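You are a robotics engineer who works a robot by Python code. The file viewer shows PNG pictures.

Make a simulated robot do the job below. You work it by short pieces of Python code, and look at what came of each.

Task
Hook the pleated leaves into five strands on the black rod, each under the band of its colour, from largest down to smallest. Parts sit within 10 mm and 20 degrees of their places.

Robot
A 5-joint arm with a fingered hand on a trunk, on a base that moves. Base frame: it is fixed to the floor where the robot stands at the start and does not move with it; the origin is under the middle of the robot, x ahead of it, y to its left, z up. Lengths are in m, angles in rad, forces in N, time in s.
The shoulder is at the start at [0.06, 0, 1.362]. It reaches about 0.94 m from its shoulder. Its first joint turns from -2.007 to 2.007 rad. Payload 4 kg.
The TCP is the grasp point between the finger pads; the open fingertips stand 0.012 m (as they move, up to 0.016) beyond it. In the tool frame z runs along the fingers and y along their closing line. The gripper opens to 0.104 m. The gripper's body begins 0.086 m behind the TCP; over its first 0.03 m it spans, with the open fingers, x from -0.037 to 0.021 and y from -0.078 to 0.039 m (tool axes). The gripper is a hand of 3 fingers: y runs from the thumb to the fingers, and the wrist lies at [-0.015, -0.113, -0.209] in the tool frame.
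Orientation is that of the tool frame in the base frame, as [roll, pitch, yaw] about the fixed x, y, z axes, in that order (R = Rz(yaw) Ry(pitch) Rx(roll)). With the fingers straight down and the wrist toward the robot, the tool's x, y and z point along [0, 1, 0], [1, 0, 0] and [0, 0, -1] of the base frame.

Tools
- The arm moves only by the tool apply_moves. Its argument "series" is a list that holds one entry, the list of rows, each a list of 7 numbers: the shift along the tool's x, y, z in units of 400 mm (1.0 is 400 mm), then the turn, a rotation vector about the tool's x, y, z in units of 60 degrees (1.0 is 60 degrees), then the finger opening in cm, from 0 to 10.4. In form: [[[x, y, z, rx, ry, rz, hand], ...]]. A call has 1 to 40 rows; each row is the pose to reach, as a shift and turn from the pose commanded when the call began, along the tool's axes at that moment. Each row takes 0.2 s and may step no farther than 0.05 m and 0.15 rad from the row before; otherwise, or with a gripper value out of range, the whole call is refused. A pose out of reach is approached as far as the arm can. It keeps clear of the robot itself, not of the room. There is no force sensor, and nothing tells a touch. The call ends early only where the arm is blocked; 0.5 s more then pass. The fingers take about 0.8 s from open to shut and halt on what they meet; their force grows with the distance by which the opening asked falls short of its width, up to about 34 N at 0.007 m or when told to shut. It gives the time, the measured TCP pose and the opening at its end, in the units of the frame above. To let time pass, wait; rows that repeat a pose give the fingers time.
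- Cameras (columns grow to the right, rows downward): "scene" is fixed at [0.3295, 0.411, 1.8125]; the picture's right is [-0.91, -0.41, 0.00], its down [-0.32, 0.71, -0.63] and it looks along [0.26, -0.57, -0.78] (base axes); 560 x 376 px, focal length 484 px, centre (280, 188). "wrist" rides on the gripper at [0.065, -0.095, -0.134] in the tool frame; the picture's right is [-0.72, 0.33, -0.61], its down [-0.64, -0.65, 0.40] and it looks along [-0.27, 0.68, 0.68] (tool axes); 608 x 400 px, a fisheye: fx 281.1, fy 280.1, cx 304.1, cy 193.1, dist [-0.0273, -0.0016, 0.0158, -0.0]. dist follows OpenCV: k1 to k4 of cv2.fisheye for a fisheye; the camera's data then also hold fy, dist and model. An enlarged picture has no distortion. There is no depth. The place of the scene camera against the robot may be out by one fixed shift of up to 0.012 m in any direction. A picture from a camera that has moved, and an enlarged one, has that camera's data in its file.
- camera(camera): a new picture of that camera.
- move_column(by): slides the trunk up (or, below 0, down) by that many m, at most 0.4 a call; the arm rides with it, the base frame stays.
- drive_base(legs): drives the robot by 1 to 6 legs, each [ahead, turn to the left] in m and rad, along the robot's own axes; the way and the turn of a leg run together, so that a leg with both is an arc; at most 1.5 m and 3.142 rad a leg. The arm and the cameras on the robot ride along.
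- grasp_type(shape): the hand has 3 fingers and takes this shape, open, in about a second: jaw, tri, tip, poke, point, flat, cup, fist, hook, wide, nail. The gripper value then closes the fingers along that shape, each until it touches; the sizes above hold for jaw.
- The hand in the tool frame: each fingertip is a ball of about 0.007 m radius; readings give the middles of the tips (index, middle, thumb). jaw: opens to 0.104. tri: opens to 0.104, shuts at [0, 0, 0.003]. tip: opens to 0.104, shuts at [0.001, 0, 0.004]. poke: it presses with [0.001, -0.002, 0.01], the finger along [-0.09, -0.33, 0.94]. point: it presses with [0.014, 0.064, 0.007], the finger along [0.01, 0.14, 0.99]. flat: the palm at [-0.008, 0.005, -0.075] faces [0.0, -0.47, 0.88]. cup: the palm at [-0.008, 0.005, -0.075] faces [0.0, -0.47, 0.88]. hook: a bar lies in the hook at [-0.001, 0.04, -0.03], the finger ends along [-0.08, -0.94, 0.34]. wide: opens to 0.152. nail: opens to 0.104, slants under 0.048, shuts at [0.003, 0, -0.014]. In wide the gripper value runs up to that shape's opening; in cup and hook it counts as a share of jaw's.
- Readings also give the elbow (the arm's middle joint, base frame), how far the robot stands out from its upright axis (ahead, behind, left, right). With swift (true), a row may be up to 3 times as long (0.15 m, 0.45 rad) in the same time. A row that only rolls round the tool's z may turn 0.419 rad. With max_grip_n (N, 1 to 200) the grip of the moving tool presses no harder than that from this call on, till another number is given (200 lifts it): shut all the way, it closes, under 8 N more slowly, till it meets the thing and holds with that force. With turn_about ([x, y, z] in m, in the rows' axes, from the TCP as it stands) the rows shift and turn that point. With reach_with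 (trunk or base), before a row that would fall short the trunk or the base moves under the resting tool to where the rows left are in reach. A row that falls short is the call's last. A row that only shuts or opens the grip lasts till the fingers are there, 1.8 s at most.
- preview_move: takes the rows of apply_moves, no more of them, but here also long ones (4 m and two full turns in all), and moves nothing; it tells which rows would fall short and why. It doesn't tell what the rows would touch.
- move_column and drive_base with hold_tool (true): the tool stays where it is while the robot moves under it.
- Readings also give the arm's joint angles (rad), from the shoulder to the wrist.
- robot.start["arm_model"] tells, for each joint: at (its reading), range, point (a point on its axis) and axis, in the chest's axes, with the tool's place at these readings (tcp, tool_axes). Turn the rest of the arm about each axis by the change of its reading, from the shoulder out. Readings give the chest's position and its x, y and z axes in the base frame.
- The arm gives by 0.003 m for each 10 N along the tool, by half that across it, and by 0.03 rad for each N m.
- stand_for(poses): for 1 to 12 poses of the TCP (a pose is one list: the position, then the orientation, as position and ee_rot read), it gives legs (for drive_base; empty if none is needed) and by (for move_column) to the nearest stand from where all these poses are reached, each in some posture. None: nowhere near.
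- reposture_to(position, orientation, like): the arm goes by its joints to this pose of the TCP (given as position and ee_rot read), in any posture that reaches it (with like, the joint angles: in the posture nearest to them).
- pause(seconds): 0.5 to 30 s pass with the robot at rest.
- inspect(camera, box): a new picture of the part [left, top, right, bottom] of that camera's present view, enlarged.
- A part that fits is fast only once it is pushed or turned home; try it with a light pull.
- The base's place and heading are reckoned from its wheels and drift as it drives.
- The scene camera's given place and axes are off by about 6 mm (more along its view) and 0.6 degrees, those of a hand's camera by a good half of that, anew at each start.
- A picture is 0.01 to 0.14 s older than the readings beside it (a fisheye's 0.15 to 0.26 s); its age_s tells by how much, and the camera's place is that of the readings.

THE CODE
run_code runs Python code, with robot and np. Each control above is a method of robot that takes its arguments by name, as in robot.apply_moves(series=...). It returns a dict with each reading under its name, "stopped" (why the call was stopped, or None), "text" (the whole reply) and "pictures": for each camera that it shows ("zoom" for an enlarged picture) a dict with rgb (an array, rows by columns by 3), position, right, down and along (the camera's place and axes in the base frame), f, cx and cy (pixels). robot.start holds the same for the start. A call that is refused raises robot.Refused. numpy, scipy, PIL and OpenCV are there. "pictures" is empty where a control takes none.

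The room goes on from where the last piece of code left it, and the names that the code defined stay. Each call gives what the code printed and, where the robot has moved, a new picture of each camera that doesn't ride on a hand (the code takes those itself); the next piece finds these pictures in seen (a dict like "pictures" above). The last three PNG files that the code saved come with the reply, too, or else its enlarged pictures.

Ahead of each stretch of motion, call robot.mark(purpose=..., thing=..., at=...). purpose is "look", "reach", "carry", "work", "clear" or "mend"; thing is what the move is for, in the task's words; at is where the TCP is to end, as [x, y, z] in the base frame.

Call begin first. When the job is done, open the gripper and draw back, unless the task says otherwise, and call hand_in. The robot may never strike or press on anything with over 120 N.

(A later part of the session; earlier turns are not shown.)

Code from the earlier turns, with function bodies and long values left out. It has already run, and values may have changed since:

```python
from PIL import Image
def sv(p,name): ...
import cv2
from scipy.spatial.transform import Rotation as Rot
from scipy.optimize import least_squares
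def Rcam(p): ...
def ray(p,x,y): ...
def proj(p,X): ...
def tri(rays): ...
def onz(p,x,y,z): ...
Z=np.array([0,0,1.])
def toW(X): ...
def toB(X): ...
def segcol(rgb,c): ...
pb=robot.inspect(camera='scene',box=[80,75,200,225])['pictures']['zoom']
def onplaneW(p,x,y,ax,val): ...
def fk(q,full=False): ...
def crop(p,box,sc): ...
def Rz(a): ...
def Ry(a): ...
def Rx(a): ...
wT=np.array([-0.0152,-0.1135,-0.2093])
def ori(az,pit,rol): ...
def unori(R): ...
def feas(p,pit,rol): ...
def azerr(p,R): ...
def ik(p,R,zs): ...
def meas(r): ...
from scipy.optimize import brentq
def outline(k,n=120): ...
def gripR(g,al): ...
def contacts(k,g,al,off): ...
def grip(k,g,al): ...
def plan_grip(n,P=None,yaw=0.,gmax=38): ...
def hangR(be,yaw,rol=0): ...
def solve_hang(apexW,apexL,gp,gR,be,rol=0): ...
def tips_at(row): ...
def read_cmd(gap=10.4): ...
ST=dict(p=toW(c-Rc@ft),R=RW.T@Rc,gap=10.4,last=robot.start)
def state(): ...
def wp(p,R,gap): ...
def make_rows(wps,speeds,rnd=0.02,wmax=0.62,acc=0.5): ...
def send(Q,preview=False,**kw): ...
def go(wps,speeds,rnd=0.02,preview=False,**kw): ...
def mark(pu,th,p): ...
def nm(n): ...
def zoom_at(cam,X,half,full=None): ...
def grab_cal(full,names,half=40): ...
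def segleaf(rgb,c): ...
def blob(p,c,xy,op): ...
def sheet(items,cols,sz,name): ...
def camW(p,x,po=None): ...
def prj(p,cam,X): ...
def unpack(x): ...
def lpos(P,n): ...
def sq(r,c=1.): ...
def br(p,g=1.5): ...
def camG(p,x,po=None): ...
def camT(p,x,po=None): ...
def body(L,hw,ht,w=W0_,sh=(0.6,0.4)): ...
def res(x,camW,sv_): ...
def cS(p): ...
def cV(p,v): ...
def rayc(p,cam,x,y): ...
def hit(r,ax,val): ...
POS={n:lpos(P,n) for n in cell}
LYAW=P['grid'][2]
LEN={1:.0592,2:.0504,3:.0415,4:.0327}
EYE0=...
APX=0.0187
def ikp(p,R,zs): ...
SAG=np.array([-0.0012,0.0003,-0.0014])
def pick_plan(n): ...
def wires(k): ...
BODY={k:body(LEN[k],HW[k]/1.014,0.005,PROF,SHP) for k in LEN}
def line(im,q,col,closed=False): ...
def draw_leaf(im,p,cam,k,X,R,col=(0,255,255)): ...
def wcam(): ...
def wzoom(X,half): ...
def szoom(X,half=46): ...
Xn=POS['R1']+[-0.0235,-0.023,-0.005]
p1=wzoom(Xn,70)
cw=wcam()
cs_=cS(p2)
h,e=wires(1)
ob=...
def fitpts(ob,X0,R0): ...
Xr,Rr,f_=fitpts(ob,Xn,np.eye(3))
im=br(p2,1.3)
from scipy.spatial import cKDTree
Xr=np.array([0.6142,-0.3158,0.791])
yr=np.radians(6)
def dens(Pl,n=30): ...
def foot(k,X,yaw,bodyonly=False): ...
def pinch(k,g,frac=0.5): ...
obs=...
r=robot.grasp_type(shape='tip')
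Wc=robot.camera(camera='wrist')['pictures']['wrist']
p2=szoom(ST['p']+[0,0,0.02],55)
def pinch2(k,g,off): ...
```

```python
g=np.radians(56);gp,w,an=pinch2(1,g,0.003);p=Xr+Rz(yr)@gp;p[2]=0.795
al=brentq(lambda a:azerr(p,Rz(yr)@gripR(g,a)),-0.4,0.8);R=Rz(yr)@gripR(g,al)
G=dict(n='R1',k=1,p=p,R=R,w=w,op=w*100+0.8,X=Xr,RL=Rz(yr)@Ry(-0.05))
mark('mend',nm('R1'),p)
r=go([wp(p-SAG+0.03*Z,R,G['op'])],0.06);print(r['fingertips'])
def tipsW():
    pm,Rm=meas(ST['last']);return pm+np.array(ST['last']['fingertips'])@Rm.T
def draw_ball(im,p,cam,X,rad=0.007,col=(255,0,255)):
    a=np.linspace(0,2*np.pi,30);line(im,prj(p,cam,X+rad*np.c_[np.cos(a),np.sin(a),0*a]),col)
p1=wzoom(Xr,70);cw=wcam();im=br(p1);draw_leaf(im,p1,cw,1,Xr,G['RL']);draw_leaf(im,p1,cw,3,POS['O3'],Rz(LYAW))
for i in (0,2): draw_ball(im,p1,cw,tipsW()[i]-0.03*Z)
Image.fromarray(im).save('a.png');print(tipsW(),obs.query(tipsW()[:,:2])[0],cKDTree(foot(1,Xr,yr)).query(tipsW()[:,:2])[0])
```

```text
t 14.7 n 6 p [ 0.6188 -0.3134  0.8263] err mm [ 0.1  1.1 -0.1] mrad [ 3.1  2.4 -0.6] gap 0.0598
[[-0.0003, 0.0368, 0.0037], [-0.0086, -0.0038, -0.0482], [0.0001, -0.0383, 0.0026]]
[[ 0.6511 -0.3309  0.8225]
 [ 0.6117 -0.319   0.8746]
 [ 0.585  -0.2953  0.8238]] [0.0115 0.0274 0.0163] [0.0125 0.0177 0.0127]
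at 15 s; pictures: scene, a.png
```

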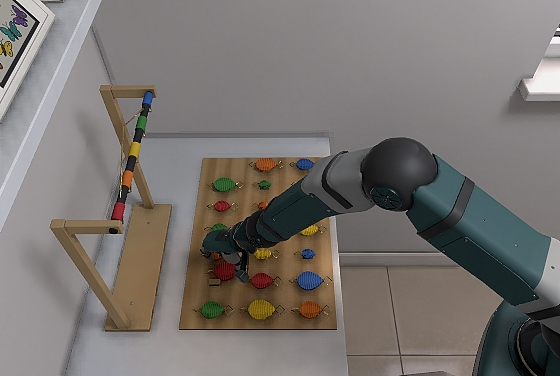

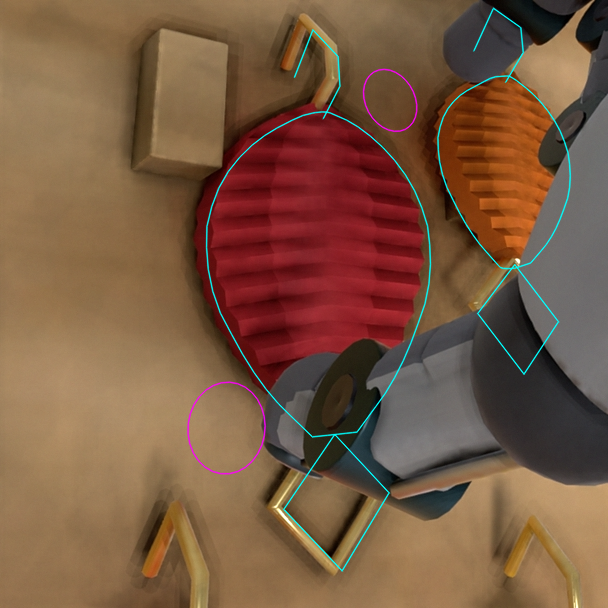

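```python
s_=state();s_[:3]=G['p']+np.array([0.0008,0.0003,0.0009])
r=go([s_],0.05);print(r['fingertips'],tipsW())
p1=wzoom(Xr+[0.012,0,0],75);cw=wcam();im=br(p1);draw_leaf(im,p1,cw,1,Xr,G['RL']);draw_leaf(im,p1,cw,3,POS['O3'],Rz(LYAW))
Image.fromarray(im).save('a.png')
p2=szoom(Xr);sv(p2,'b.png')
```

```text
t 15.9 n 4 p [ 0.6187 -0.3141  0.7978] err mm [ 0.4 -0.2  1.9] mrad [-0.3 -3.9 -4.1] gap 0.0575
[[0.0002, 0.0356, 0.0038], [-0.0089, -0.0045, -0.0472], [0.0007, -0.0375, 0.0033]] [[ 0.6502 -0.3307  0.7941]
 [ 0.6105 -0.3195  0.845 ]
 [ 0.586  -0.2958  0.7944]]
at 16 s; pictures: scene, a.png, b.png
```

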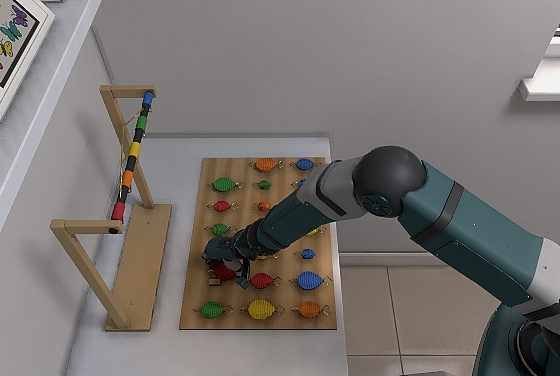

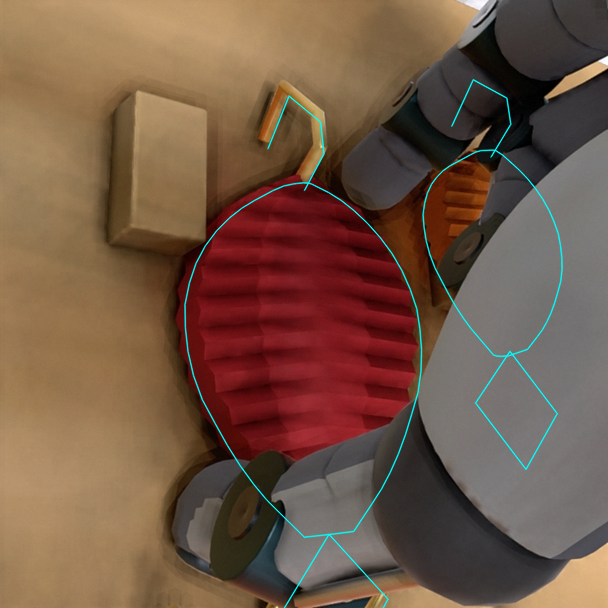

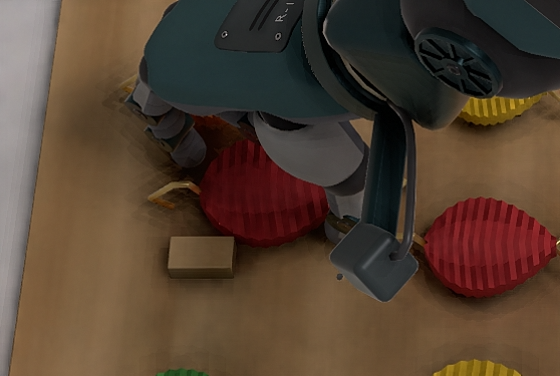

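```python
s_=state();s_[2]+=0.002;a=s_.copy();b=s_.copy();b[5]=0
r=send(np.array([a,b]),max_grip_n=6);print(r['fingertips'],tipsW())
p1=wzoom(Xr+[0.012,0,0],75);cw=wcam();im=br(p1);draw_leaf(im,p1,cw,1,Xr,G['RL']);Image.fromarray(im).save('a.png')
if 0.04<r['finger_gap']<0.056:
    s_=state();s_[2]+=0.05;mark('carry',nm('R1'),s_)
    r=go([s_],0.08);print(r['fingertips'])
    p1=wzoom(ST['p']+[0.012,0,0],75);Image.fromarray(br(p1)).save('b.png');cw=wcam()
    p2=szoom(ST['p']);sv(p2,'c.png')
```

```text
t 16.7 n 2 p [ 0.6179 -0.3142  0.7977] err mm [-0.4 -0.3 -0.2] mrad [ 2.6  1.5 -3.1] gap 0.0479
[[-0.0001, 0.0312, 0.0047], [-0.0089, -0.0045, -0.0472], [-0.0003, -0.0312, 0.0029]] [[ 0.6453 -0.329   0.7929]
 [ 0.61   -0.3197  0.845 ]
 [ 0.5902 -0.2997  0.7949]]
t 17.9 n 4 p [ 0.6184 -0.3154  0.8466] err mm [ 0.1 -1.5 -1.3] mrad [ 2.6  1.5 -3.1] gap 0.045
[[-0.0005, 0.0289, 0.0042], [-0.0088, -0.0037, -0.0556], [-0.0002, -0.0301, 0.0027]]
at 18 s; pictures: scene, a.png, b.png, c.png
```

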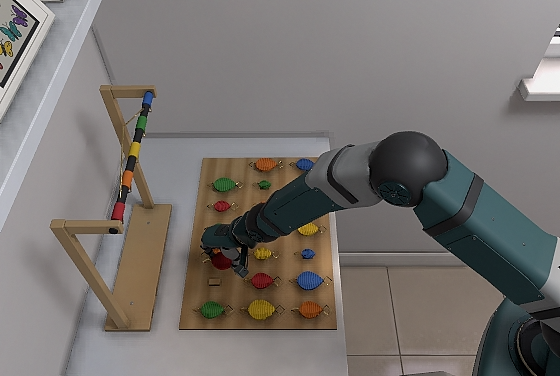

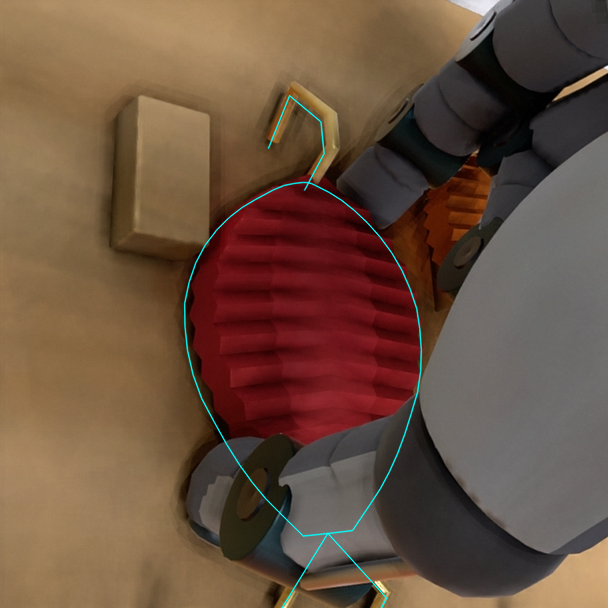

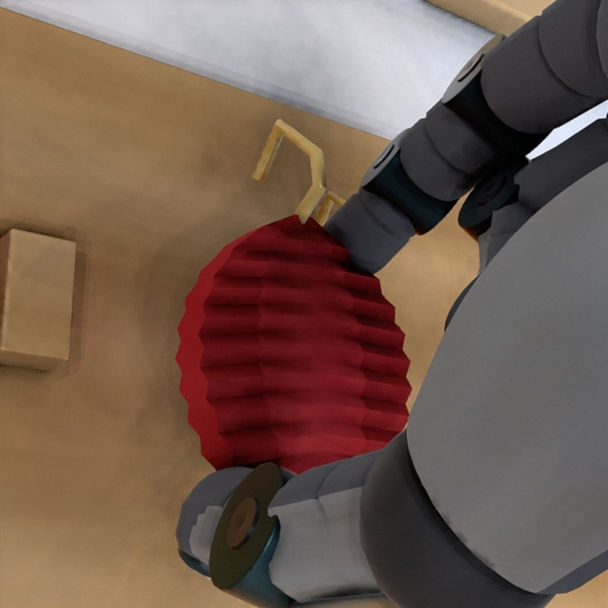

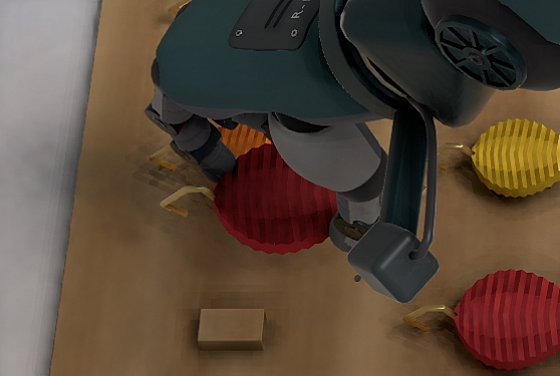

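```python
def hull_sd(q,pts):
    hl=cv2.convexHull(q.astype(np.float32),returnPoints=False)[:,0];Hh=q[hl];E=np.roll(Hh,-1,0)-Hh;ln=np.linalg.norm(E,axis=1);ok=ln>1e-6
    N=np.c_[E[:,1],-E[:,0]][ok]/ln[ok,None];Hh=Hh[ok]
    if ((Hh.mean(0)-Hh[0])@N[0])>0: N=-N
    return (pts@N.T-(Hh*N).sum(1)).max(1)
def sil_pts(p,cam,c,X,n=120):
    sc=p['f']/((X-cam[0])@cam[1][:,2]);cs=blob(p,c,prj(p,cam,X)[0],int(sc*0.0025)|1)
    if cs is None: return np.zeros((0,2))
    Hh,Wd=p['rgb'].shape[:2];cs=cs[(cs[:,0]>1)&(cs[:,1]>1)&(cs[:,0]<Wd-2)&(cs[:,1]<Hh-2)]
    return cs[np.linspace(0,len(cs)-1,n).astype(int)]+0.5
def fitleaf(k,X0,R0,pts=(),sils=(),prior=(0.004,0.25),shift=None):
    """pts: (p,cam,XL,xy); sils: (p,cam,contour). shift: picture given a free 2D offset (mm) with sd 1"""
    def f(x,c):
        R=Rot.from_rotvec(x[3:6]).as_matrix()@R0;X=X0+x[:3];o=[]
        for p,cam,XL,xy in pts:
            Y=X+R@XL;r=(prj(p,cam,Y)[0]-xy)/(p['f']/((Y-cam[0])@cam[1][:,2]))*1e3
            o.append((r+(x[6:8] if p is shift else 0))/0.3)
        for p,cam,cs in sils:
            sc=p['f']/((X-cam[0])@cam[1][:,2])/1e3
            d=hull_sd(prj(p,cam,X+BODY[k]@R.T)+(x[6:8]*sc if p is shift else 0),cs)/sc+0.15
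            cc=np.where(d<0,c,2*c);o.append(np.sign(d)*cc*np.sqrt(np.log1p((d/cc)**2)/(1+0.15*np.log1p((d/cc)**2)))/0.8)
        o+=[x[:3]/prior[0],x[3:6]/prior[1],x[6:8]/1.0];return np.concatenate(o)
    x=np.zeros(8)
    for c in (1.5,0.5): s=least_squares(f,x,x_scale=[.001]*3+[.02]*3+[1,1],args=(c,),max_nfev=30);x=s.x
    return X0+x[:3],Rot.from_rotvec(x[3:6]).as_matrix()@R0,s
cs_=cS(p2);h,e=wires(1)
pts=[(p1,cw,h[i],xy) for i,xy in zip((4,3,2,1),[(258,178),(280,125),(317,153),(319,189)])]+[(p2,cs_,h[i],xy) for i,xy in zip((4,3,2,1),[(186,214),(163,203),(188,189),(204,190)])]
X0=Xr+0.05*Z
X,RL,s=fitleaf(1,X0,G['RL'],pts,[(p1,cw,sil_pts(p1,cw,'R',X0)),(p2,cs_,sil_pts(p2,cs_,'R',X0))],shift=p2)
print(X,np.degrees(Rot.from_matrix(RL).as_euler('ZYX')),s.x[6:],s.fun[:16].round(1))
def ov(p,cam,items,g=1.4):
    im=br(p,g)
    for k,X,R in items: draw_leaf(im,p,cam,k,X,R)
    return im
def side(ims,name):
    Hh=max(i.shape[0] for i in ims);Image.fromarray(np.concatenate([np.pad(i,((0,Hh-i.shape[0]),(0,0),(0,0))) for i in ims],1)).save(name)
side([ov(p1,cw,[(1,X,RL)]),ov(p2,cs_,[(1,X,RL)])],'a.png')
pm,Rm=meas(ST['last']);INH=(Rm.T@(X-pm),Rm.T@RL);print(INH)
```

```text
[ 0.6147 -0.317   0.8411] [ 7.0814 -5.2224  4.1669] [0.8248 1.7259] [-0.7 -0.   1.1  0.1 -0.2  1.1  0.4 -0.6  0.6  1.   1.9  0.9 -1.3  0.4 -0.5 -2.1]
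(array([-0.0031, -0.0025,  0.0056]), array([[ 0.5735,  0.8107, -0.1177],
       [ 0.8135, -0.5805, -0.0349],
       [-0.0966, -0.0757, -0.9924]]))
at 18 s; pictures: a.png
```

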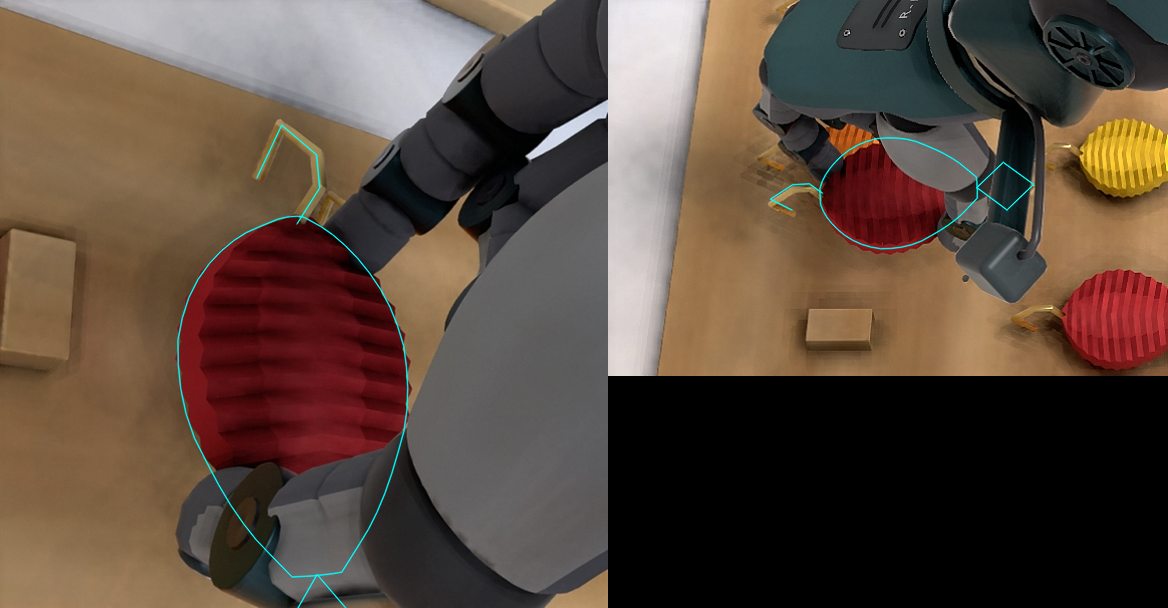

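```python
def hang_pose(A,k,be,rol=0):
    gR=INH[1].T;gp=-gR@INH[0]
    return solve_hang(np.asarray(A),np.array([LEN[k]/2+APX,0,0]),gp,gR,be,rol)
def held():
    pm,Rm=meas(ST['last']);return pm+Rm@INH[0],Rm@INH[1]
p,R,yaw=hang_pose(EYE0['R']+[-0.045,0,0.005],1,np.pi/2);print(p,np.degrees(yaw),ik(p,R,1.164),p+R@wT)
mark('carry',nm('R1'),p+[0.045,0,-0.013])
w_=wp(p,R,0);print(go([w_],0.2,preview=True))
r=go([w_],0.2);print(r['fingertips'])
Wc=robot.camera(camera='wrist')['pictures']['wrist'];Image.fromarray(br(Wc,1.2)).save('a.png')
X,RL=held();A=X+RL@h[3]
p1=wzoom((A+EYE0['R'])/2,60);cw=wcam();p2=szoom((A+EYE0['R'])/2);cs_=cS(p2)
side([ov(p1,cw,[(1,X,RL)],1.2),ov(p2,cs_,[(1,X,RL)],1.2)],'b.png')
```

```text
[ 0.6978 -0.2136  1.108 ] 7.435181241652272 [-0.0831  0.8974  1.8875 -1.6393  0.681 ] [ 0.4771 -0.1724  1.0272]
every row is in reach
t 21.3 n 14 p [ 0.6985 -0.2135  1.1087] err mm [0.7 0.1 0.7] mrad [ 1.2 -5.7  2.6] gap 0.0452
[[-0.0005, 0.0289, 0.0042], [-0.0087, -0.0016, -0.0582], [-0.001, -0.0299, 0.0021]]
at 21 s; pictures: scene, a.png, b.png
```

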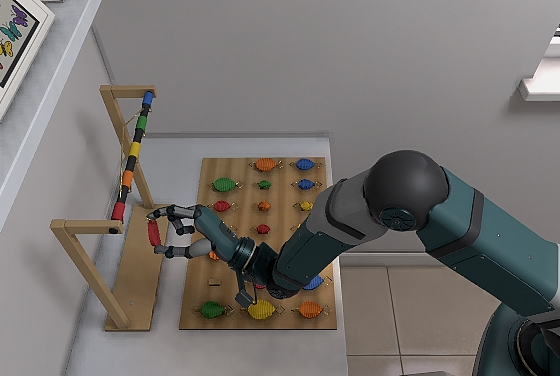

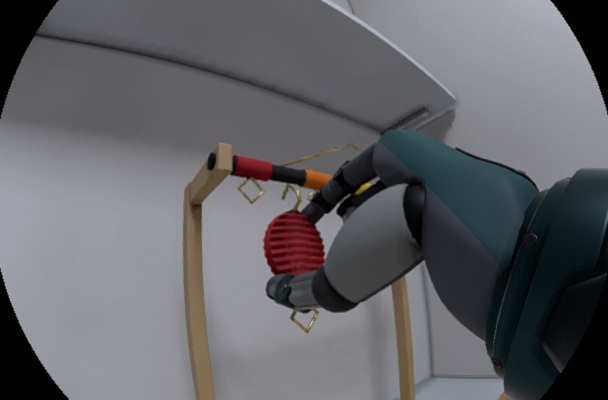

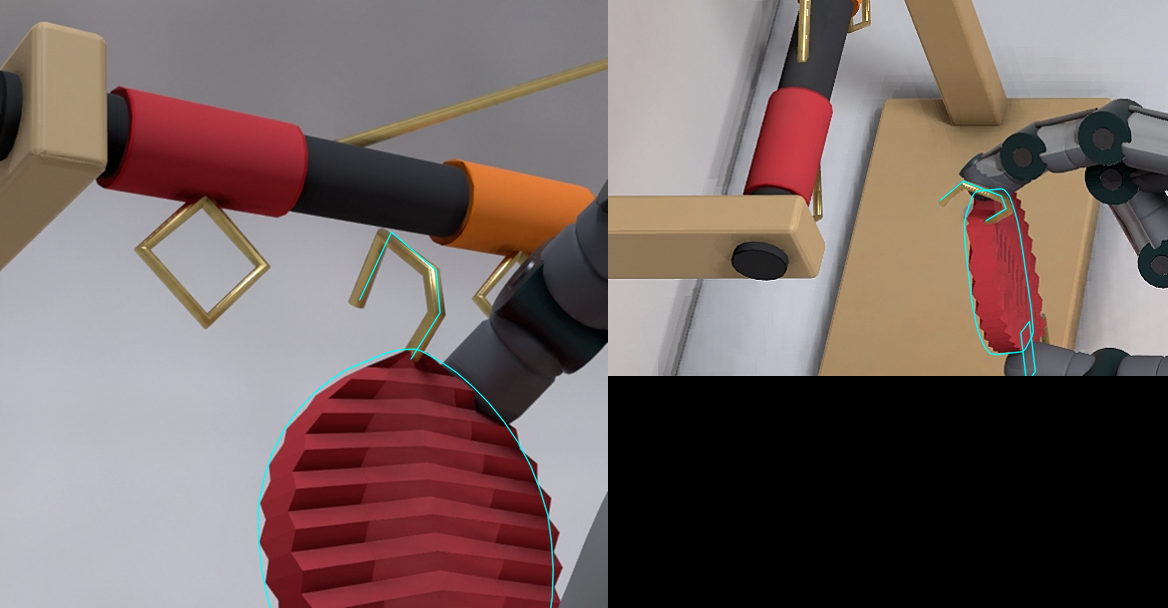

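```python
from scipy.ndimage import map_coordinates
EH=0.0109
DIA=np.array([[EH,0,0],[0,0.011,0],[-EH,0,0],[0,-0.011,0],[EH,0,0]])   # eye, leaf axes, origin at its middle
def gold(p):
    if 'gold' not in p:
        f=cv2.GaussianBlur(p['rgb'],(0,0),0.7).astype(float)+4;r,g,b=f[...,0],f[...,1],f[...,2]
        p['gold']=np.clip((g-b)/g,-0.05,0.62)
    return p['gold']
def wire_obs(p,cam,segs,rng=0.002,fr=((.2,.5),(.5,.8)),rad=0.00105,thr=0.05):
    """for 3D segments: measured points on the wire's middle line: (segment index, t, point, normal, strength)"""
    Gd=gold(p);out=[]
    for i,(a,b) in enumerate(segs):
        q=prj(p,cam,np.array([a,b]));sc=p['f']/((a-cam[0])@cam[1][:,2]);d=q[1]-q[0];ln=np.linalg.norm(d)
        if ln<0.003*sc: continue
        d/=ln;n=np.array([-d[1],d[0]]);r=rad*sc;t=np.arange(-rng*sc-2*r-2,rng*sc+2*r+2,0.25)
        for f0,f1 in fr:
            s=np.linspace(f0,f1,12)*ln;Q=q[0]+s[:,None,None]*d+t[None,:,None]*n
            if Q.min()<1 or Q[...,0].max()>Gd.shape[1]-2 or Q[...,1].max()>Gd.shape[0]-2: continue
            pr=map_coordinates(Gd,[Q[...,1]-.5,Q[...,0]-.5],order=1).mean(0);e=max(1.5,0.45*r)
            def av(lo,hi): 
                c=np.r_[0,np.cumsum(pr)];i0=np.clip(np.arange(len(t))+int(round(lo*4)),0,len(t)-1);i1=np.clip(np.arange(len(t))+int(round(hi*4))+1,1,len(t));return (c[i1]-c[i0])/np.maximum(i1-i0,1)
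            l=av(-r,-r+e)-av(-r-e,-r);rr=av(r-e,r)-av(r,r+e);sco=np.minimum(l,rr)+0.25*(l+rr);sco[abs(t)>rng*sc]=-1;j=np.argmax(sco)
            if min(l[j],rr[j])>thr and abs(t[j])<rng*sc-0.5: out.append((i,(f0+f1)/2,q[0]+(f0+f1)/2*ln*d+t[j]*n,n,sco[j]))
    return out
def segs_of(Pl): return [(Pl[i],Pl[i+1]) for i in range(len(Pl)-1)]
def gold_shift(p,cam,Pl,rng):
    """coarse 2D shift (px) that lays the polyline on the wire"""
    Gd=gold(p);sc=p['f']/((Pl[0]-cam[0])@cam[1][:,2]);r=0.00105*sc
    k=cv2.getStructuringElement(cv2.MORPH_ELLIPSE,(int(3.6*r)|1,)*2);T=cv2.GaussianBlur(cv2.morphologyEx(Gd.astype(np.float32),cv2.MORPH_TOPHAT,k),(0,0),0.6*r)
    q=prj(p,cam,dens(Pl,12));g=np.arange(-int(rng*sc),int(rng*sc)+1);DX,DY=np.meshgrid(g,g)
    S_=np.sqrt(np.maximum(map_coordinates(T,[q[:,1,None,None]+DY-.5,q[:,0,None,None]+DX-.5],order=1),0)).mean(0)-0.03*(DX**2+DY**2)/(rng*sc)**2
    j=np.unravel_index(np.argmax(S_),S_.shape);return np.array([DX[j],DY[j]],float),sc
def fit_pair(k,c,X0,R0,E0,RE0,pw,cw,ps_,cs_,spts=(),wpts=(),esd=0.004,ersd=(0.15,0.05,0.05),rng=0.005,scene_auto=True):
    h=wires(k)[0];x=np.zeros(14)
    def un(x): return X0+x[:3],Rot.from_rotvec(x[3:6]).as_matrix()@R0,E0+x[6:9],RE0@Rot.from_rotvec(x[9:12]).as_matrix()
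    def mod(x):
        X,R,E,RE=un(x);return X+h@R.T,E+DIA@RE.T,X+BODY[k]@R.T
    for j,Pl in ((0,mod(x)[0]),(6,mod(x)[1])):
        d,sc=gold_shift(pw,cw,Pl,rng);x[j:j+3]=cw[1][:,:2]@d/sc
    sw=sil_pts(pw,cw,c,X0,100);ss=sil_pts(ps_,cs_,c,X0,100) if ps_ is not None else None
    def shifted(cam,x): return (cam[0]-cam[1][:,:2]@x[12:14],cam[1])
    def rb(d,c): return np.sign(d)*c*np.sqrt(np.log1p((d/c)**2))
    def f(x,O,cc):
        Hk,Ey,B=mod(x);o=[];c2=shifted(cs_,x) if ps_ is not None else None
        for p,cam,w,ob in ((pw,cw,0.15,O[0]),(ps_,c2,0.35,O[1])):
            if p is None or not ob: continue
            sg=segs_of(Hk)+segs_of(Ey);Y=np.array([sg[i][0]*(1-t)+sg[i][1]*t for i,t,_,_,_ in ob]);sc=p['f']/((Y-cam[0])@cam[1][:,2])/1e3
            d=((prj(p,cam,Y)-np.array([a[2] for a in ob]))*np.array([a[3] for a in ob])).sum(1)/sc;o.append(rb(d,cc*w*4)/w)
        for p,cam,lst in ((ps_,c2,spts),(pw,cw,wpts)):
            for key,xy in lst:
                Y=(Hk if key[0]=='h' else Ey)[int(key[1])];o.append((prj(p,cam,Y)[0]-xy)/(p['f']/((Y-cam[0])@cam[1][:,2]))*1e3/0.35)
        for p,cam,cs,w in ((pw,cw,sw,1.2),(ps_,c2,ss,2.5)):
            if p is None or len(cs)==0: continue
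            d=hull_sd(prj(p,cam,B),cs)/(p['f']/((X0-cam[0])@cam[1][:,2])/1e3)+0.15;o.append(rb(d,np.where(d<0,cc,2*cc))/w)
        o+=[x[:3]/0.002,x[3:6]/0.12,x[6:9]/esd,x[9:12]/np.array(ersd),(x[12:14]-SSH)/0.001];return np.concatenate(o)
    x[12:14]=SSH
    for it,(rg,cc) in enumerate(((0.0022,1.2),(0.0016,0.7),(0.001,0.5))):
        Hk,Ey,B=mod(x);sg=segs_of(Hk)+segs_of(Ey)
        O=[wire_obs(pw,cw,sg,rg),wire_obs(ps_,shifted(cs_,x),sg,rg,thr=0.04) if (ps_ is not None and scene_auto and it>0) else []]
        s=least_squares(f,x,x_scale=[.001]*3+[.02]*3+[.001]*3+[.02]*3+[.001]*2,args=(O,cc),max_nfev=25);x=s.x
    X,R,E,RE=un(x);Hk,Ey,B=mod(x);ims=[]
    for p,cam,ob in ((pw,cw,O[0]),(ps_,shifted(cs_,x) if ps_ is not None else None,O[1])):
        if p is None: continue
        im=ov(p,cam,[(k,X,R)],1.2);line(im,prj(p,cam,Ey),(255,0,255))
        for a in ob: cv2.circle(im,tuple(np.round(a[2]-.5).astype(int)),1,(0,0,255),-1)
        ims.append(im)
    C=np.linalg.inv(s.jac.T@s.jac);J=np.zeros((3,14));J[:,:3]=np.eye(3);J[:,6:9]=-np.eye(3);a=R@h[3];J[:,3:6]=-np.array([[0,-a[2],a[1]],[a[2],0,-a[0]],[-a[1],a[0],0]])
    def ang(R): return np.degrees(Rot.from_matrix(R@Ry(np.pi/2)).as_euler('ZYX')).round(1)
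    print('apex-eye mm',((Hk[3]-E)*1e3).round(1),'sd',(np.sqrt(np.diag(J@C@J.T))*1e3).round(1),'eye',E,'leaf ypr',ang(R),'eye ypr',ang(RE),'n',len(O[0]),len(O[1]),'dleaf',(x[:3]*1e3).round(1),'shift',(x[12:]*1e3).round(1))
    return dict(X=X,R=R,E=E,RE=RE,A=Hk[3],ims=ims,sh=x[12:])
SSH=np.array([0.0005,0.001])
RV=Ry(-np.pi/2)
d,sc=gold_shift(p1,cw,EYE0['R']+DIA@RV.T,0.012);E0=EYE0['R']+cw[1][:,:2]@d/sc;print(d,E0)
F=fit_pair(1,'R',X,RL,E0,RV,p1,cw,p2,cs_,spts=[('h3',(964-608,184)),('h4',(941-608,205)),('e2',(820-608,218))],esd=0.01)
side(F['ims'],'a.png')
```

```text
[-22. -70.] [ 0.7462 -0.2099  1.1585]
apex-eye mm [-38.2  -9.9  -8.9] sd [0.4 0.3 0.2] eye [ 0.7429 -0.2039  1.1613] leaf ypr [ 7.6  2.  -0.9] eye ypr [ 0.9 -0.1 -0.2] n 16 10 dleaf [-0.7 -0.5 -0.2] shift [1.3 0.3]
at 21 s; pictures: a.png
```

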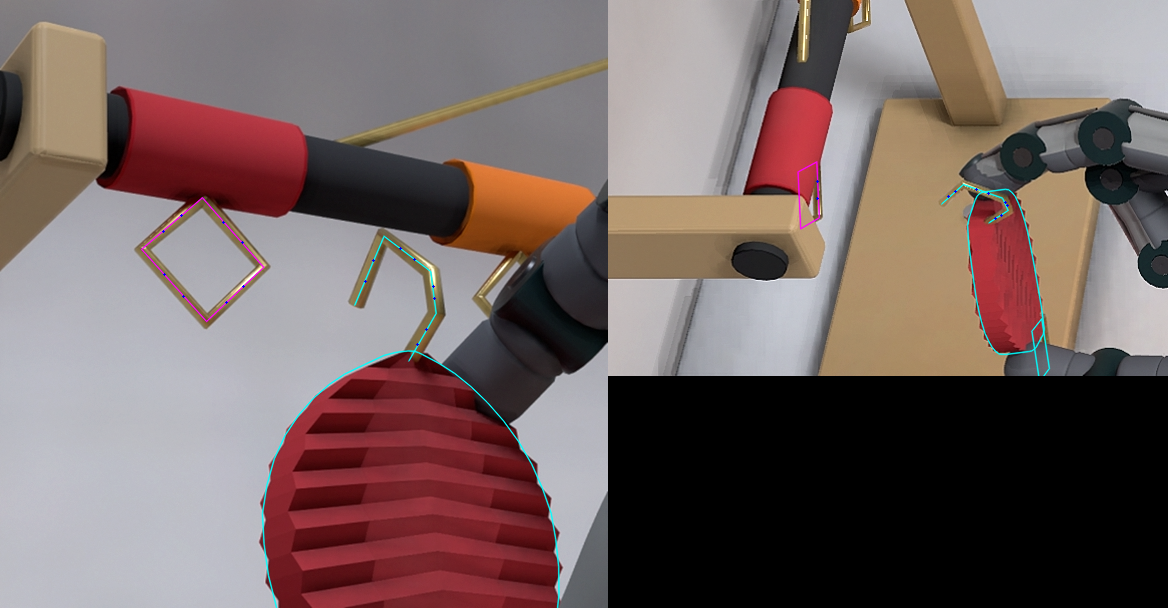

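```python
APX=0.0192
def adopt(F):
    global INH,EC,SSH
    pm,Rm=meas(ST['last']);INH=(Rm.T@(F['X']-pm),Rm.T@F['R']);EC=ST['p']+ST['R']@Rm.T@(F['E']-pm);SSH=0.5*(SSH+F['sh'])
def at(k,be,f,z,rol=0,gap=0):
    yaw=hang_pose(EC,k,be,rol)[2]
    p,R,yaw=hang_pose(EC+Rz(yaw)@np.array([f,0,0])+Rz(yaw)@Rx(rol)@np.array([0,0,z]),k,be,rol);return wp(p,R,gap)
def look(n,E0,RE0=RV,half=48,**kw):
    global p1,p2,cw,cs_
    k=int(n[1]);X,RL=held();A=X+RL@wires(k)[0][3];M=(A+E0)/2-0.008*Z
    p1=wzoom(M,half);cw=wcam();p2=szoom(M);cs_=cS(p2)
    F=fit_pair(k,n[0],X,RL,E0,RE0,p1,cw,p2,cs_,**kw);side(F['ims'],'a.png');return F
adopt(F);ER={'R':F['E'].copy()}
r=go([at(1,np.pi/2,-0.018,0.006)],0.06)
F=look('R1',ER['R'],esd=0.002)
```

```text
t 22.3 n 3 p [ 0.719  -0.2061  1.1217] err mm [-1.   0.1 -0.3] mrad [-3.4  4.5 -3.4] gap 0.0452
apex-eye mm [-19.   -4.2   5.6] sd [0.5 0.3 0.2] eye [ 0.7427 -0.2034  1.1608] leaf ypr [ 9.  -0.7  0.7] eye ypr [ 1.9 -0.  -0.5] n 16 10 dleaf [0.4 0.3 0.4] shift [1.  0.9]
at 22 s; pictures: scene, a.png
```

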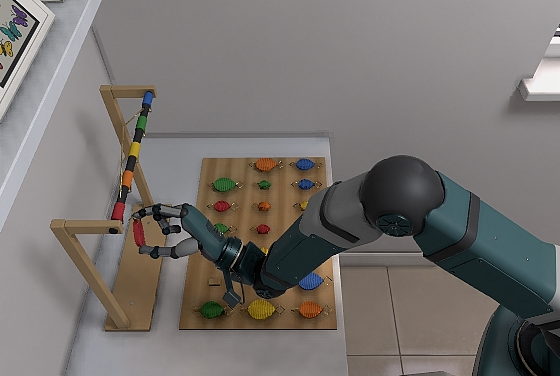

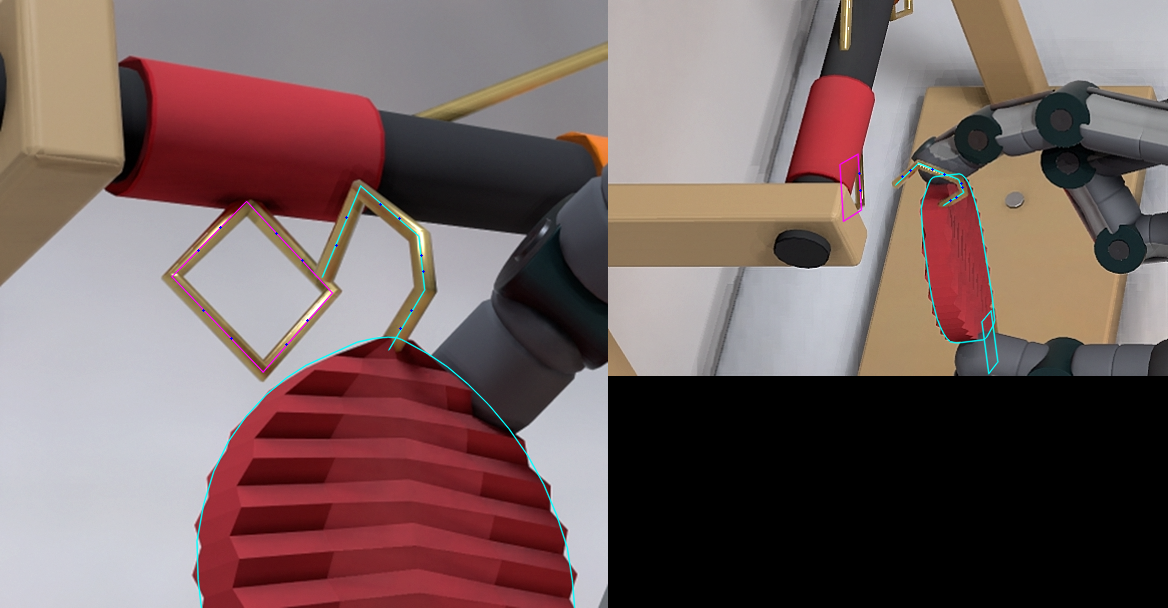

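```python
adopt(F);be=np.pi/2
r=go([at(1,be,-0.008,0.006),at(1,be,0.0003,0.001),at(1,be,0.0003,-0.0065)],0.025,rnd=0.002)
F=look('R1',F['E'],esd=0.001,rng=0.002,half=40)
```

```text
t 24.0 n 6 p [ 0.7397 -0.2025  1.1113] err mm [1.  0.2 1.2] mrad [ 1.3 -3.4  3.3] gap 0.0451
apex-eye mm [ 0.5  1.1 -4.6] sd [0.5 0.3 0.3] eye [ 0.7432 -0.2043  1.1602] leaf ypr [10.3 -0.8  0.3] eye ypr [ 1.4 -0.6 -0.1] n 16 8 dleaf [-0.5  0.5 -0.3] shift [1.3 0.1]
at 24 s; pictures: scene, a.png
```

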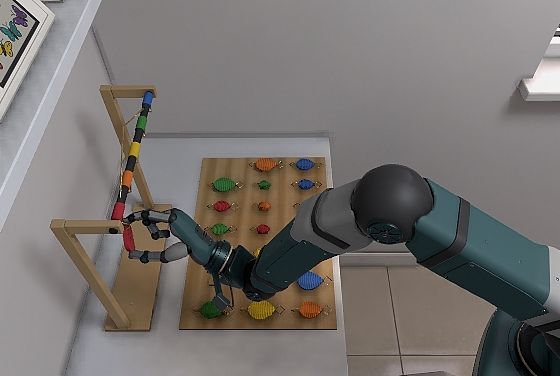

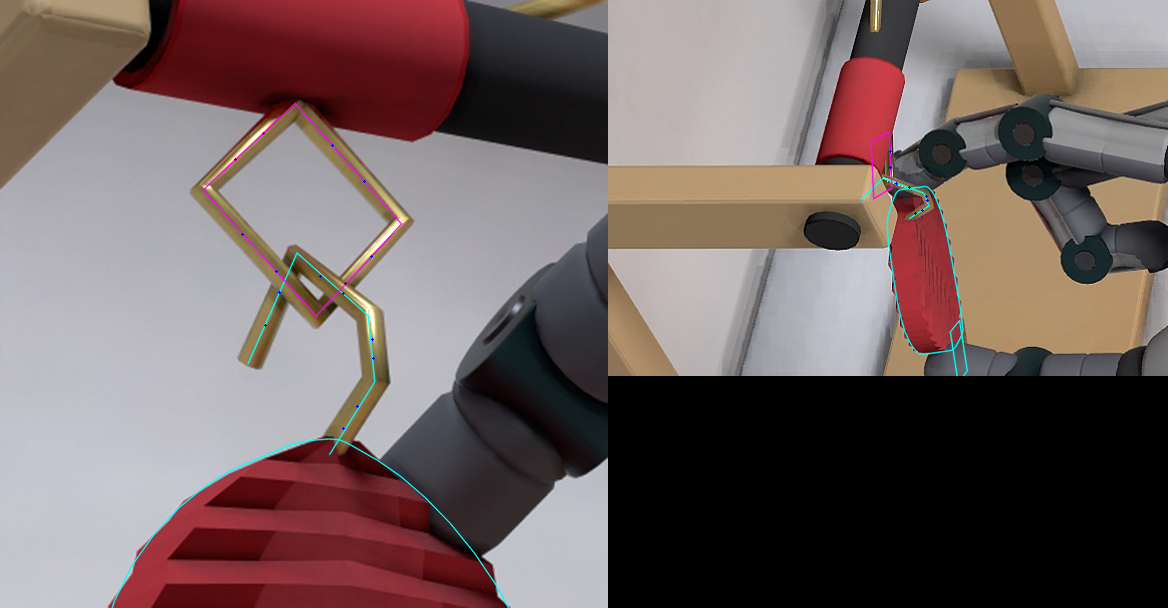

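```python
def release(n,seat,extra=1.5,back=0.045):
    gap=ST['last']['finger_gap']*100+extra;a=seat.copy();b=seat.copy();b[5]=gap;c=b.copy()
    c[:3]-=Rz(np.radians(-5))@np.array([back,0,0])
    rows=[a] if np.linalg.norm(a[:3]-ST['p'])>0.0007 else []
    if rows: send(np.array(rows))
    mark('clear',nm(n),c)
    s0=dict(ST);ST['gap']=gap;Q=make_rows([c],0.1);ST.update(s0)
    return send(np.r_[[b if rows else np.r_[state()[:5],gap]],Q])
adopt(F);ER['R']=np.array([0.7429,-0.2039,1.1608])
r=release('R1',at(1,be,0.0,-0.0075))
def hung(E,k):  # middle of a leaf of size k that hangs in the eye E
    return E-Z*(EH-0.0028+APX+LEN[k]/2)
Xh=hung(ER['R'],1)
p1=wzoom(Xh,80);cw=wcam();p2=szoom(Xh)
side([ov(p1,cw,[(1,Xh,RV)],1.2),ov(p2,cS(p2),[(1,Xh,RV)],1.2)],'a.png')
```

```text
t 24.5 n 1 p [ 0.7377 -0.2048  1.1098] err mm [-0.1 -0.7  2.6] mrad [-0.1 -2.6  0.4] gap 0.0455
t 26.6 n 5 p [ 0.6926 -0.2008  1.1074] err mm [-0.3 -0.6  0.2] mrad [ 0.8 -0.9  0.3] gap 0.0606
at 27 s; pictures: scene, a.png
```

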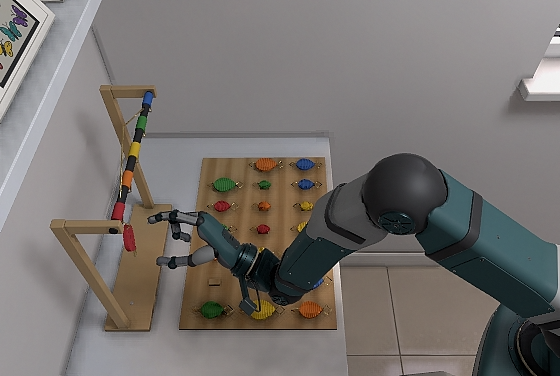

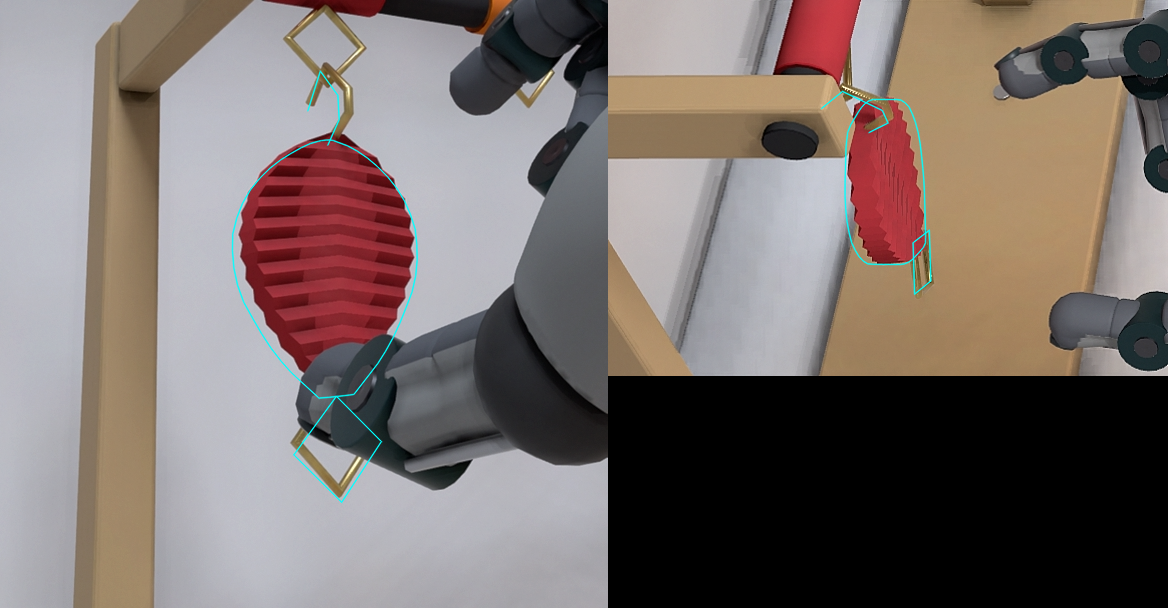

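```python
def ang(R): return np.degrees(Rot.from_matrix(R@Ry(np.pi/2)).as_euler('ZYX')).round(1)
def fit_hung(n,X0,R0=RV,half=80,show=True,scene=True):
    k=int(n[1]);pw=wzoom(X0,half);cw=wcam();ps_=szoom(X0) if scene else None
    Pl=wires(k);sg0=segs_of(Pl[0])+(segs_of(Pl[1]) if k<4 else [])
    ims=[(pw,cw,sil_pts(pw,cw,n[0],X0),1.0)]+([(ps_,cS(ps_),sil_pts(ps_,cS(ps_),n[0],X0),1.5)] if scene else [])
    def rb(d,c): return np.sign(d)*c*np.sqrt(np.log1p((d/c)**2))
    def un(x): return X0+x[:3],Rot.from_rotvec(x[3:6]).as_matrix()@R0
    def cm(j,cam,x): return cam if j==0 else (cam[0]-cam[1][:,:2]@x[6:8],cam[1])
    def f(x,O,cc):
        X,R=un(x);o=[]
        for j,(p,cam,cs,w) in enumerate(ims):
            cam=cm(j,cam,x);sc=p['f']/((X-cam[0])@cam[1][:,2])/1e3
            if len(cs): d=hull_sd(prj(p,cam,X+BODY[k]@R.T),cs)/sc+0.15;o.append(rb(d,np.where(d<0,cc,2*cc))/w)
            if O[j]:
                Y=X+np.array([sg0[i][0]*(1-t)+sg0[i][1]*t for i,t,_,_,_ in O[j]])@R.T
                d=((prj(p,cam,Y)-np.array([a[2] for a in O[j]]))*np.array([a[3] for a in O[j]])).sum(1)/sc;o.append(rb(d,cc)/(0.2*w))
        return np.concatenate(o+[x[:3]/0.003,x[3:6]/0.3,(x[6:8]-SSH)/0.001])
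    x=np.r_[np.zeros(6),SSH]
    for it,cc in enumerate((1.5,0.8,0.5)):
        X,R=un(x);O=[wire_obs(p,cm(j,cam,x),[(X+R@a,X+R@b) for a,b in sg0],0.002 if it==1 else 0.0012) if it else [] for j,(p,cam,_,_) in enumerate(ims)]
        x=least_squares(f,x,x_scale=[.001]*3+[.02]*3+[.001]*2,args=(O,cc),max_nfev=25).x
    X,R=un(x);print(n,'hangs at',X,'d',(x[:3]*1e3).round(1),'ypr',ang(R))
    return X,R,[ov(p,cm(j,cam,x),[(k,X,R)],1.2) for j,(p,cam,_,_) in enumerate(ims)]
for i in range(2): X,R,ims=fit_hung('R1',Xh)
side(ims,'a.png')
```

```text
R1 hangs at [ 0.7436 -0.205   1.106 ] d [ 0.7 -1.1  2.1] ypr [ 8.6 -0.1  1.4]
R1 hangs at [ 0.7436 -0.205   1.106 ] d [ 0.7 -1.1  2.1] ypr [ 8.5 -0.1  1.4]
at 27 s; pictures: a.png
```

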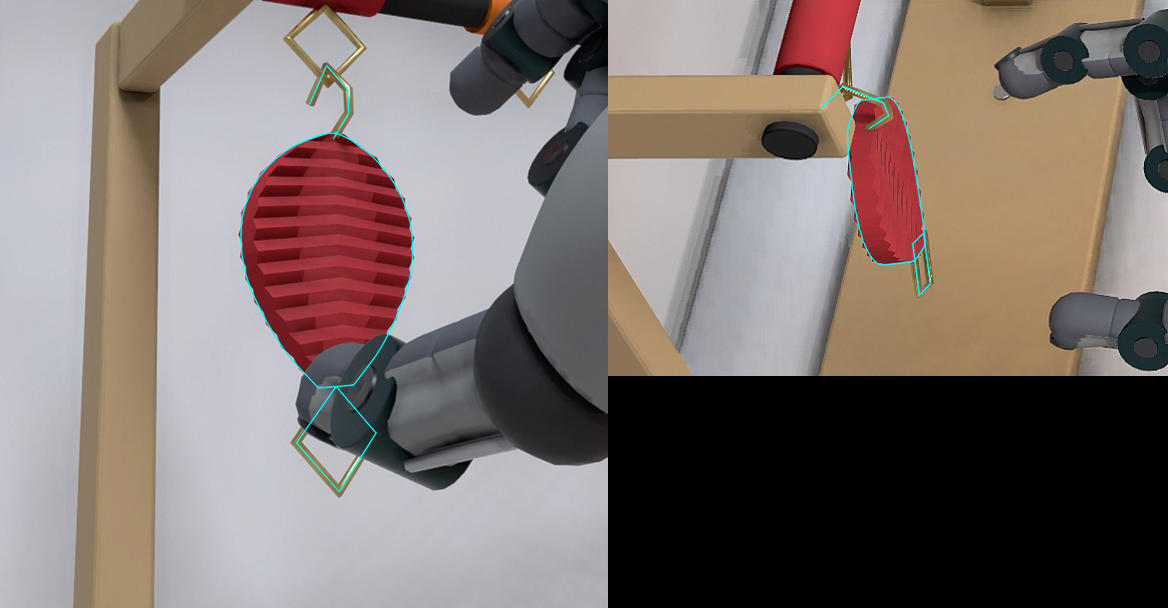

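```python
SEAT=0.0043
ER={c:np.array([0.7429+0.0067*0.068*i,-0.2039-0.0682*i,1.1608]) for i,c in enumerate('ROYGB')}
for c,(x,y) in dict(B=(307,92),G=(292,151),Y=(275,218),O=(257,292),R=(237,372)).items():
    X=hit(rayc(pb,cS(pb),x,y),2,1.1608-EH);print(c,X)
def hung(E,k): return E-Z*(EH-SEAT+APX+LEN[k]/2)
def eye_nom(c,k): return ER[c]-Z*sum(EH-SEAT+APX+LEN[j]+EH for j in range(1,k))
WZMIN={1:.87,2:.865,3:.865,4:.855}
def plan2(n,gd,X=None,yaw=None,off=None):
    k=int(n[1]);X=POS[n] if X is None else X;yaw=LYAW if yaw is None else yaw;g=np.radians(gd)
    gp,w,an=pinch2(k,g,0.0019*LEN[k]/LEN[1]+0.0005 if off is None else off)
    al=brentq(lambda a:azerr(X+Rz(yaw)@gp,Rz(yaw)@gripR(g,a)),-0.7,1.1);gR=gripR(g,al)
    gp=gp-0.0035*gR[:,2]+np.array([0,0,0.0005])
    E=eye_nom(n[0],k)
    for be in np.radians(np.arange(90,40,-2)):
        p,R,hy=solve_hang(E-0.006*Z,np.array([LEN[k]/2+APX,0,0]),gp,gR,be)
        if (p+R@wT)[2]>WZMIN[k]: break
    return dict(n=n,k=k,gd=gd,al=al,gp=gp,gR=gR,w=w,an=an,p=X+Rz(yaw)@gp,R=Rz(yaw)@gR,be=be,hy=hy,hp=p,hR=R,op=w*100+1.6,X=X,RL=Rz(yaw))
ORDER=[c+str(k) for k in (1,2,3,4) for c in 'ROYGB']
for n in ORDER[1:]:
    o=[]
    for gd in (20,26,32,38,44,50):
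        G=plan2(n,gd);q=ik(G['p'],G['R'],1.11);q2=ik(G['hp'],G['hR'],1.11)
        o.append('%d:a%2.0f y%3.0f b%2.0f e%s%s'%(gd,np.degrees(G['al']),np.degrees(G['hy']),np.degrees(G['be']),'--' if q is None else '%.1f'%q[2],'' if q2 is not None and abs(q2[3])<1.92 else '!'))
    print(n,' | '.join(o))
for k in (1,4): print([(gd,plan2('Y%d'%k,gd)['an'].round()) for gd in (20,26,32,38,44,50)])
```

```text
B [ 0.7442 -0.4753  1.1499]
G [ 0.7439 -0.4092  1.1499]
Y [ 0.7436 -0.3407  1.1499]
O [ 0.7428 -0.2721  1.1499]
R [ 0.7423 -0.205   1.1499]
O1 20:a12 y 10 b90 e0.8 | 26:a 7 y  9 b90 e0.8 | 32:a 3 y  8 b90 e0.7 | 38:a-1 y  8 b90 e0.7 | 44:a-6 y  9 b90 e0.7 | 50:a-10 y  9 b90 e0.7
Y1 20:a46 y  6 b90 e2.3 | 26:a36 y -0 b90 e2.2 | 32:a28 y -4 b90 e2.2 | 38:a22 y -6 b90 e2.2 | 44:a16 y -8 b90 e2.2 | 50:a12 y -9 b90 e2.1
G1 20:a20 y  0 b90 e0.8 | 26:a15 y -2 b90 e0.6 | 32:a10 y -3 b90 e0.5 | 38:a 5 y -4 b90 e0.5 | 44:a 1 y -4 b90 e0.4 | 50:a-3 y -4 b90 e0.3
B1 20:a25 y -4 b90 e2.4 | 26:a20 y -7 b90 e2.4 | 32:a15 y -9 b90 e2.3 | 38:a10 y-10 b90 e2.3 | 44:a 6 y-11 b90 e2.3 | 50:a 2 y-11 b90 e2.3
R2 20:a35 y 13 b86 e2.1 | 26:a27 y 10 b90 e2.1 | 32:a21 y  8 b90 e2.1 | 38:a16 y  6 b90 e2.0 | 44:a11 y  5 b90 e2.0 | 50:a 7 y  4 b90 e2.0
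O2 20:a35 y  7 b84 e2.5 | 26:a27 y  5 b90 e2.5 | 32:a21 y  3 b90 e2.5 | 38:a16 y  1 b90 e2.5 | 44:a11 y -0 b90 e2.4 | 50:a 7 y -1 b90 e2.4
Y2 20:a15 y  5 b90 e2.0 | 26:a10 y  4 b90 e2.0 | 32:a 6 y  3 b90 e2.0 | 38:a 2 y  2 b90 e2.0 | 44:a-3 y  2 b90 e2.0 | 50:a-7 y  3 b90 e2.0
G2 20:a57 y -8 b66 e2.0 | 26:a43 y-10 b76 e1.9 | 32:a34 y-12 b84 e1.9 | 38:a26 y-13 b88 e1.8 | 44:a20 y-14 b90 e1.8 | 50:a15 y-15 b90 e1.8
B2 20:a 7 y -2 b90 e1.2 | 26:a 2 y -3 b90 e1.2 | 32:a-2 y -3 b90 e1.2 | 38:a-6 y -2 b90 e1.2 | 44:a-11 y -2 b90 e1.2 | 50:a-16 y -0 b90 e1.2
R3 20:a24 y 10 b72 e1.2 | 26:a18 y  8 b74 e1.1 | 32:a13 y  8 b78 e1.1 | 38:a 8 y  7 b80 e1.0 | 44:a 4 y  7 b80 e1.0 | 50:a-0 y  7 b82 e1.0
O3 20:a34 y  2 b62 e1.7 | 26:a27 y  0 b68 e1.6 | 32:a21 y -1 b72 e1.6 | 38:a16 y -2 b74 e1.5 | 44:a11 y -3 b76 e1.5 | 50:a 6 y -3 b78 e1.5
Y3 20:a27 y -1 b68 e2.0 | 26:a21 y -3 b72 e1.9 | 32:a16 y -3 b76 e1.9 | 38:a11 y -4 b78 e1.9 | 44:a 7 y -5 b80 e1.9 | 50:a 2 y -5 b80 e1.9
G3 20:a28 y -6 b68 e1.5 | 26:a22 y -7 b72 e1.4 | 32:a17 y -8 b74 e1.3 | 38:a12 y -9 b76 e1.3 | 44:a 7 y-10 b78 e1.3 | 50:a 3 y-10 b80 e1.3
B3 20:a 9 y -3 b86 e1.5 | 26:a 4 y -4 b86 e1.5 | 32:a 0 y -4 b88 e1.5 | 38:a-4 y -4 b88 e1.5 | 44:a-8 y -3 b90 e1.5 | 50:a-13 y -2 b90 e1.5
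R4 20:a22 y  9 b58 e1.8 | 26:a16 y  8 b60 e1.7 | 32:a12 y  7 b64 e1.7 | 38:a 7 y  6 b64 e1.7 | 44:a 3 y  6 b66 e1.7 | 50:a-1 y  6 b68 e1.7
O4 20:a18 y  5 b62 e1.5 | 26:a13 y  4 b64 e1.5 | 32:a 8 y  3 b66 e1.5 | 38:a 4 y  3 b68 e1.5 | 44:a-0 y  3 b68 e1.5 | 50:a-5 y  3 b68 e1.5
Y4 20:a11 y  3 b66 e1.8 | 26:a 7 y  2 b68 e1.8 | 32:a 3 y  1 b70 e1.8 | 38:a-2 y  1 b70 e1.8 | 44:a-6 y  2 b72 e1.8 | 50:a-10 y  2 b72 e1.8
G4 20:a15 y -3 b64 e1.3 | 26:a10 y -4 b66 e1.2 | 32:a 5 y -4 b68 e1.2 | 38:a 1 y -4 b70 e1.2 | 44:a-3 y -4 b70 e1.2 | 50:a-8 y -4 b70 e1.2
B4 20:a19 y -8 b60 e2.2 | 26:a14 y -9 b62 e2.2 | 32:a10 y-10 b64 e2.2 | 38:a 5 y-11 b66 e2.2 | 44:a 1 y-11 b68 e2.2 | 50:a-3 y-11 b68 e2.2
[(20, array([-4.,  2.])), (26, array([-3.,  1.])), (32, array([-0.,  1.])), (38, array([-3.,  7.])), (44, array([-3., 12.])), (50, array([-4., 15.]))]
[(20, array([-4.,  2.])), (26, array([-1.,  2.])), (32, array([-1.,  3.])), (38, array([-2.,  8.])), (44, array([-3., 12.])), (50, array([-4., 15.]))]
at 27 s; pictures: none, as the robot has not moved
```

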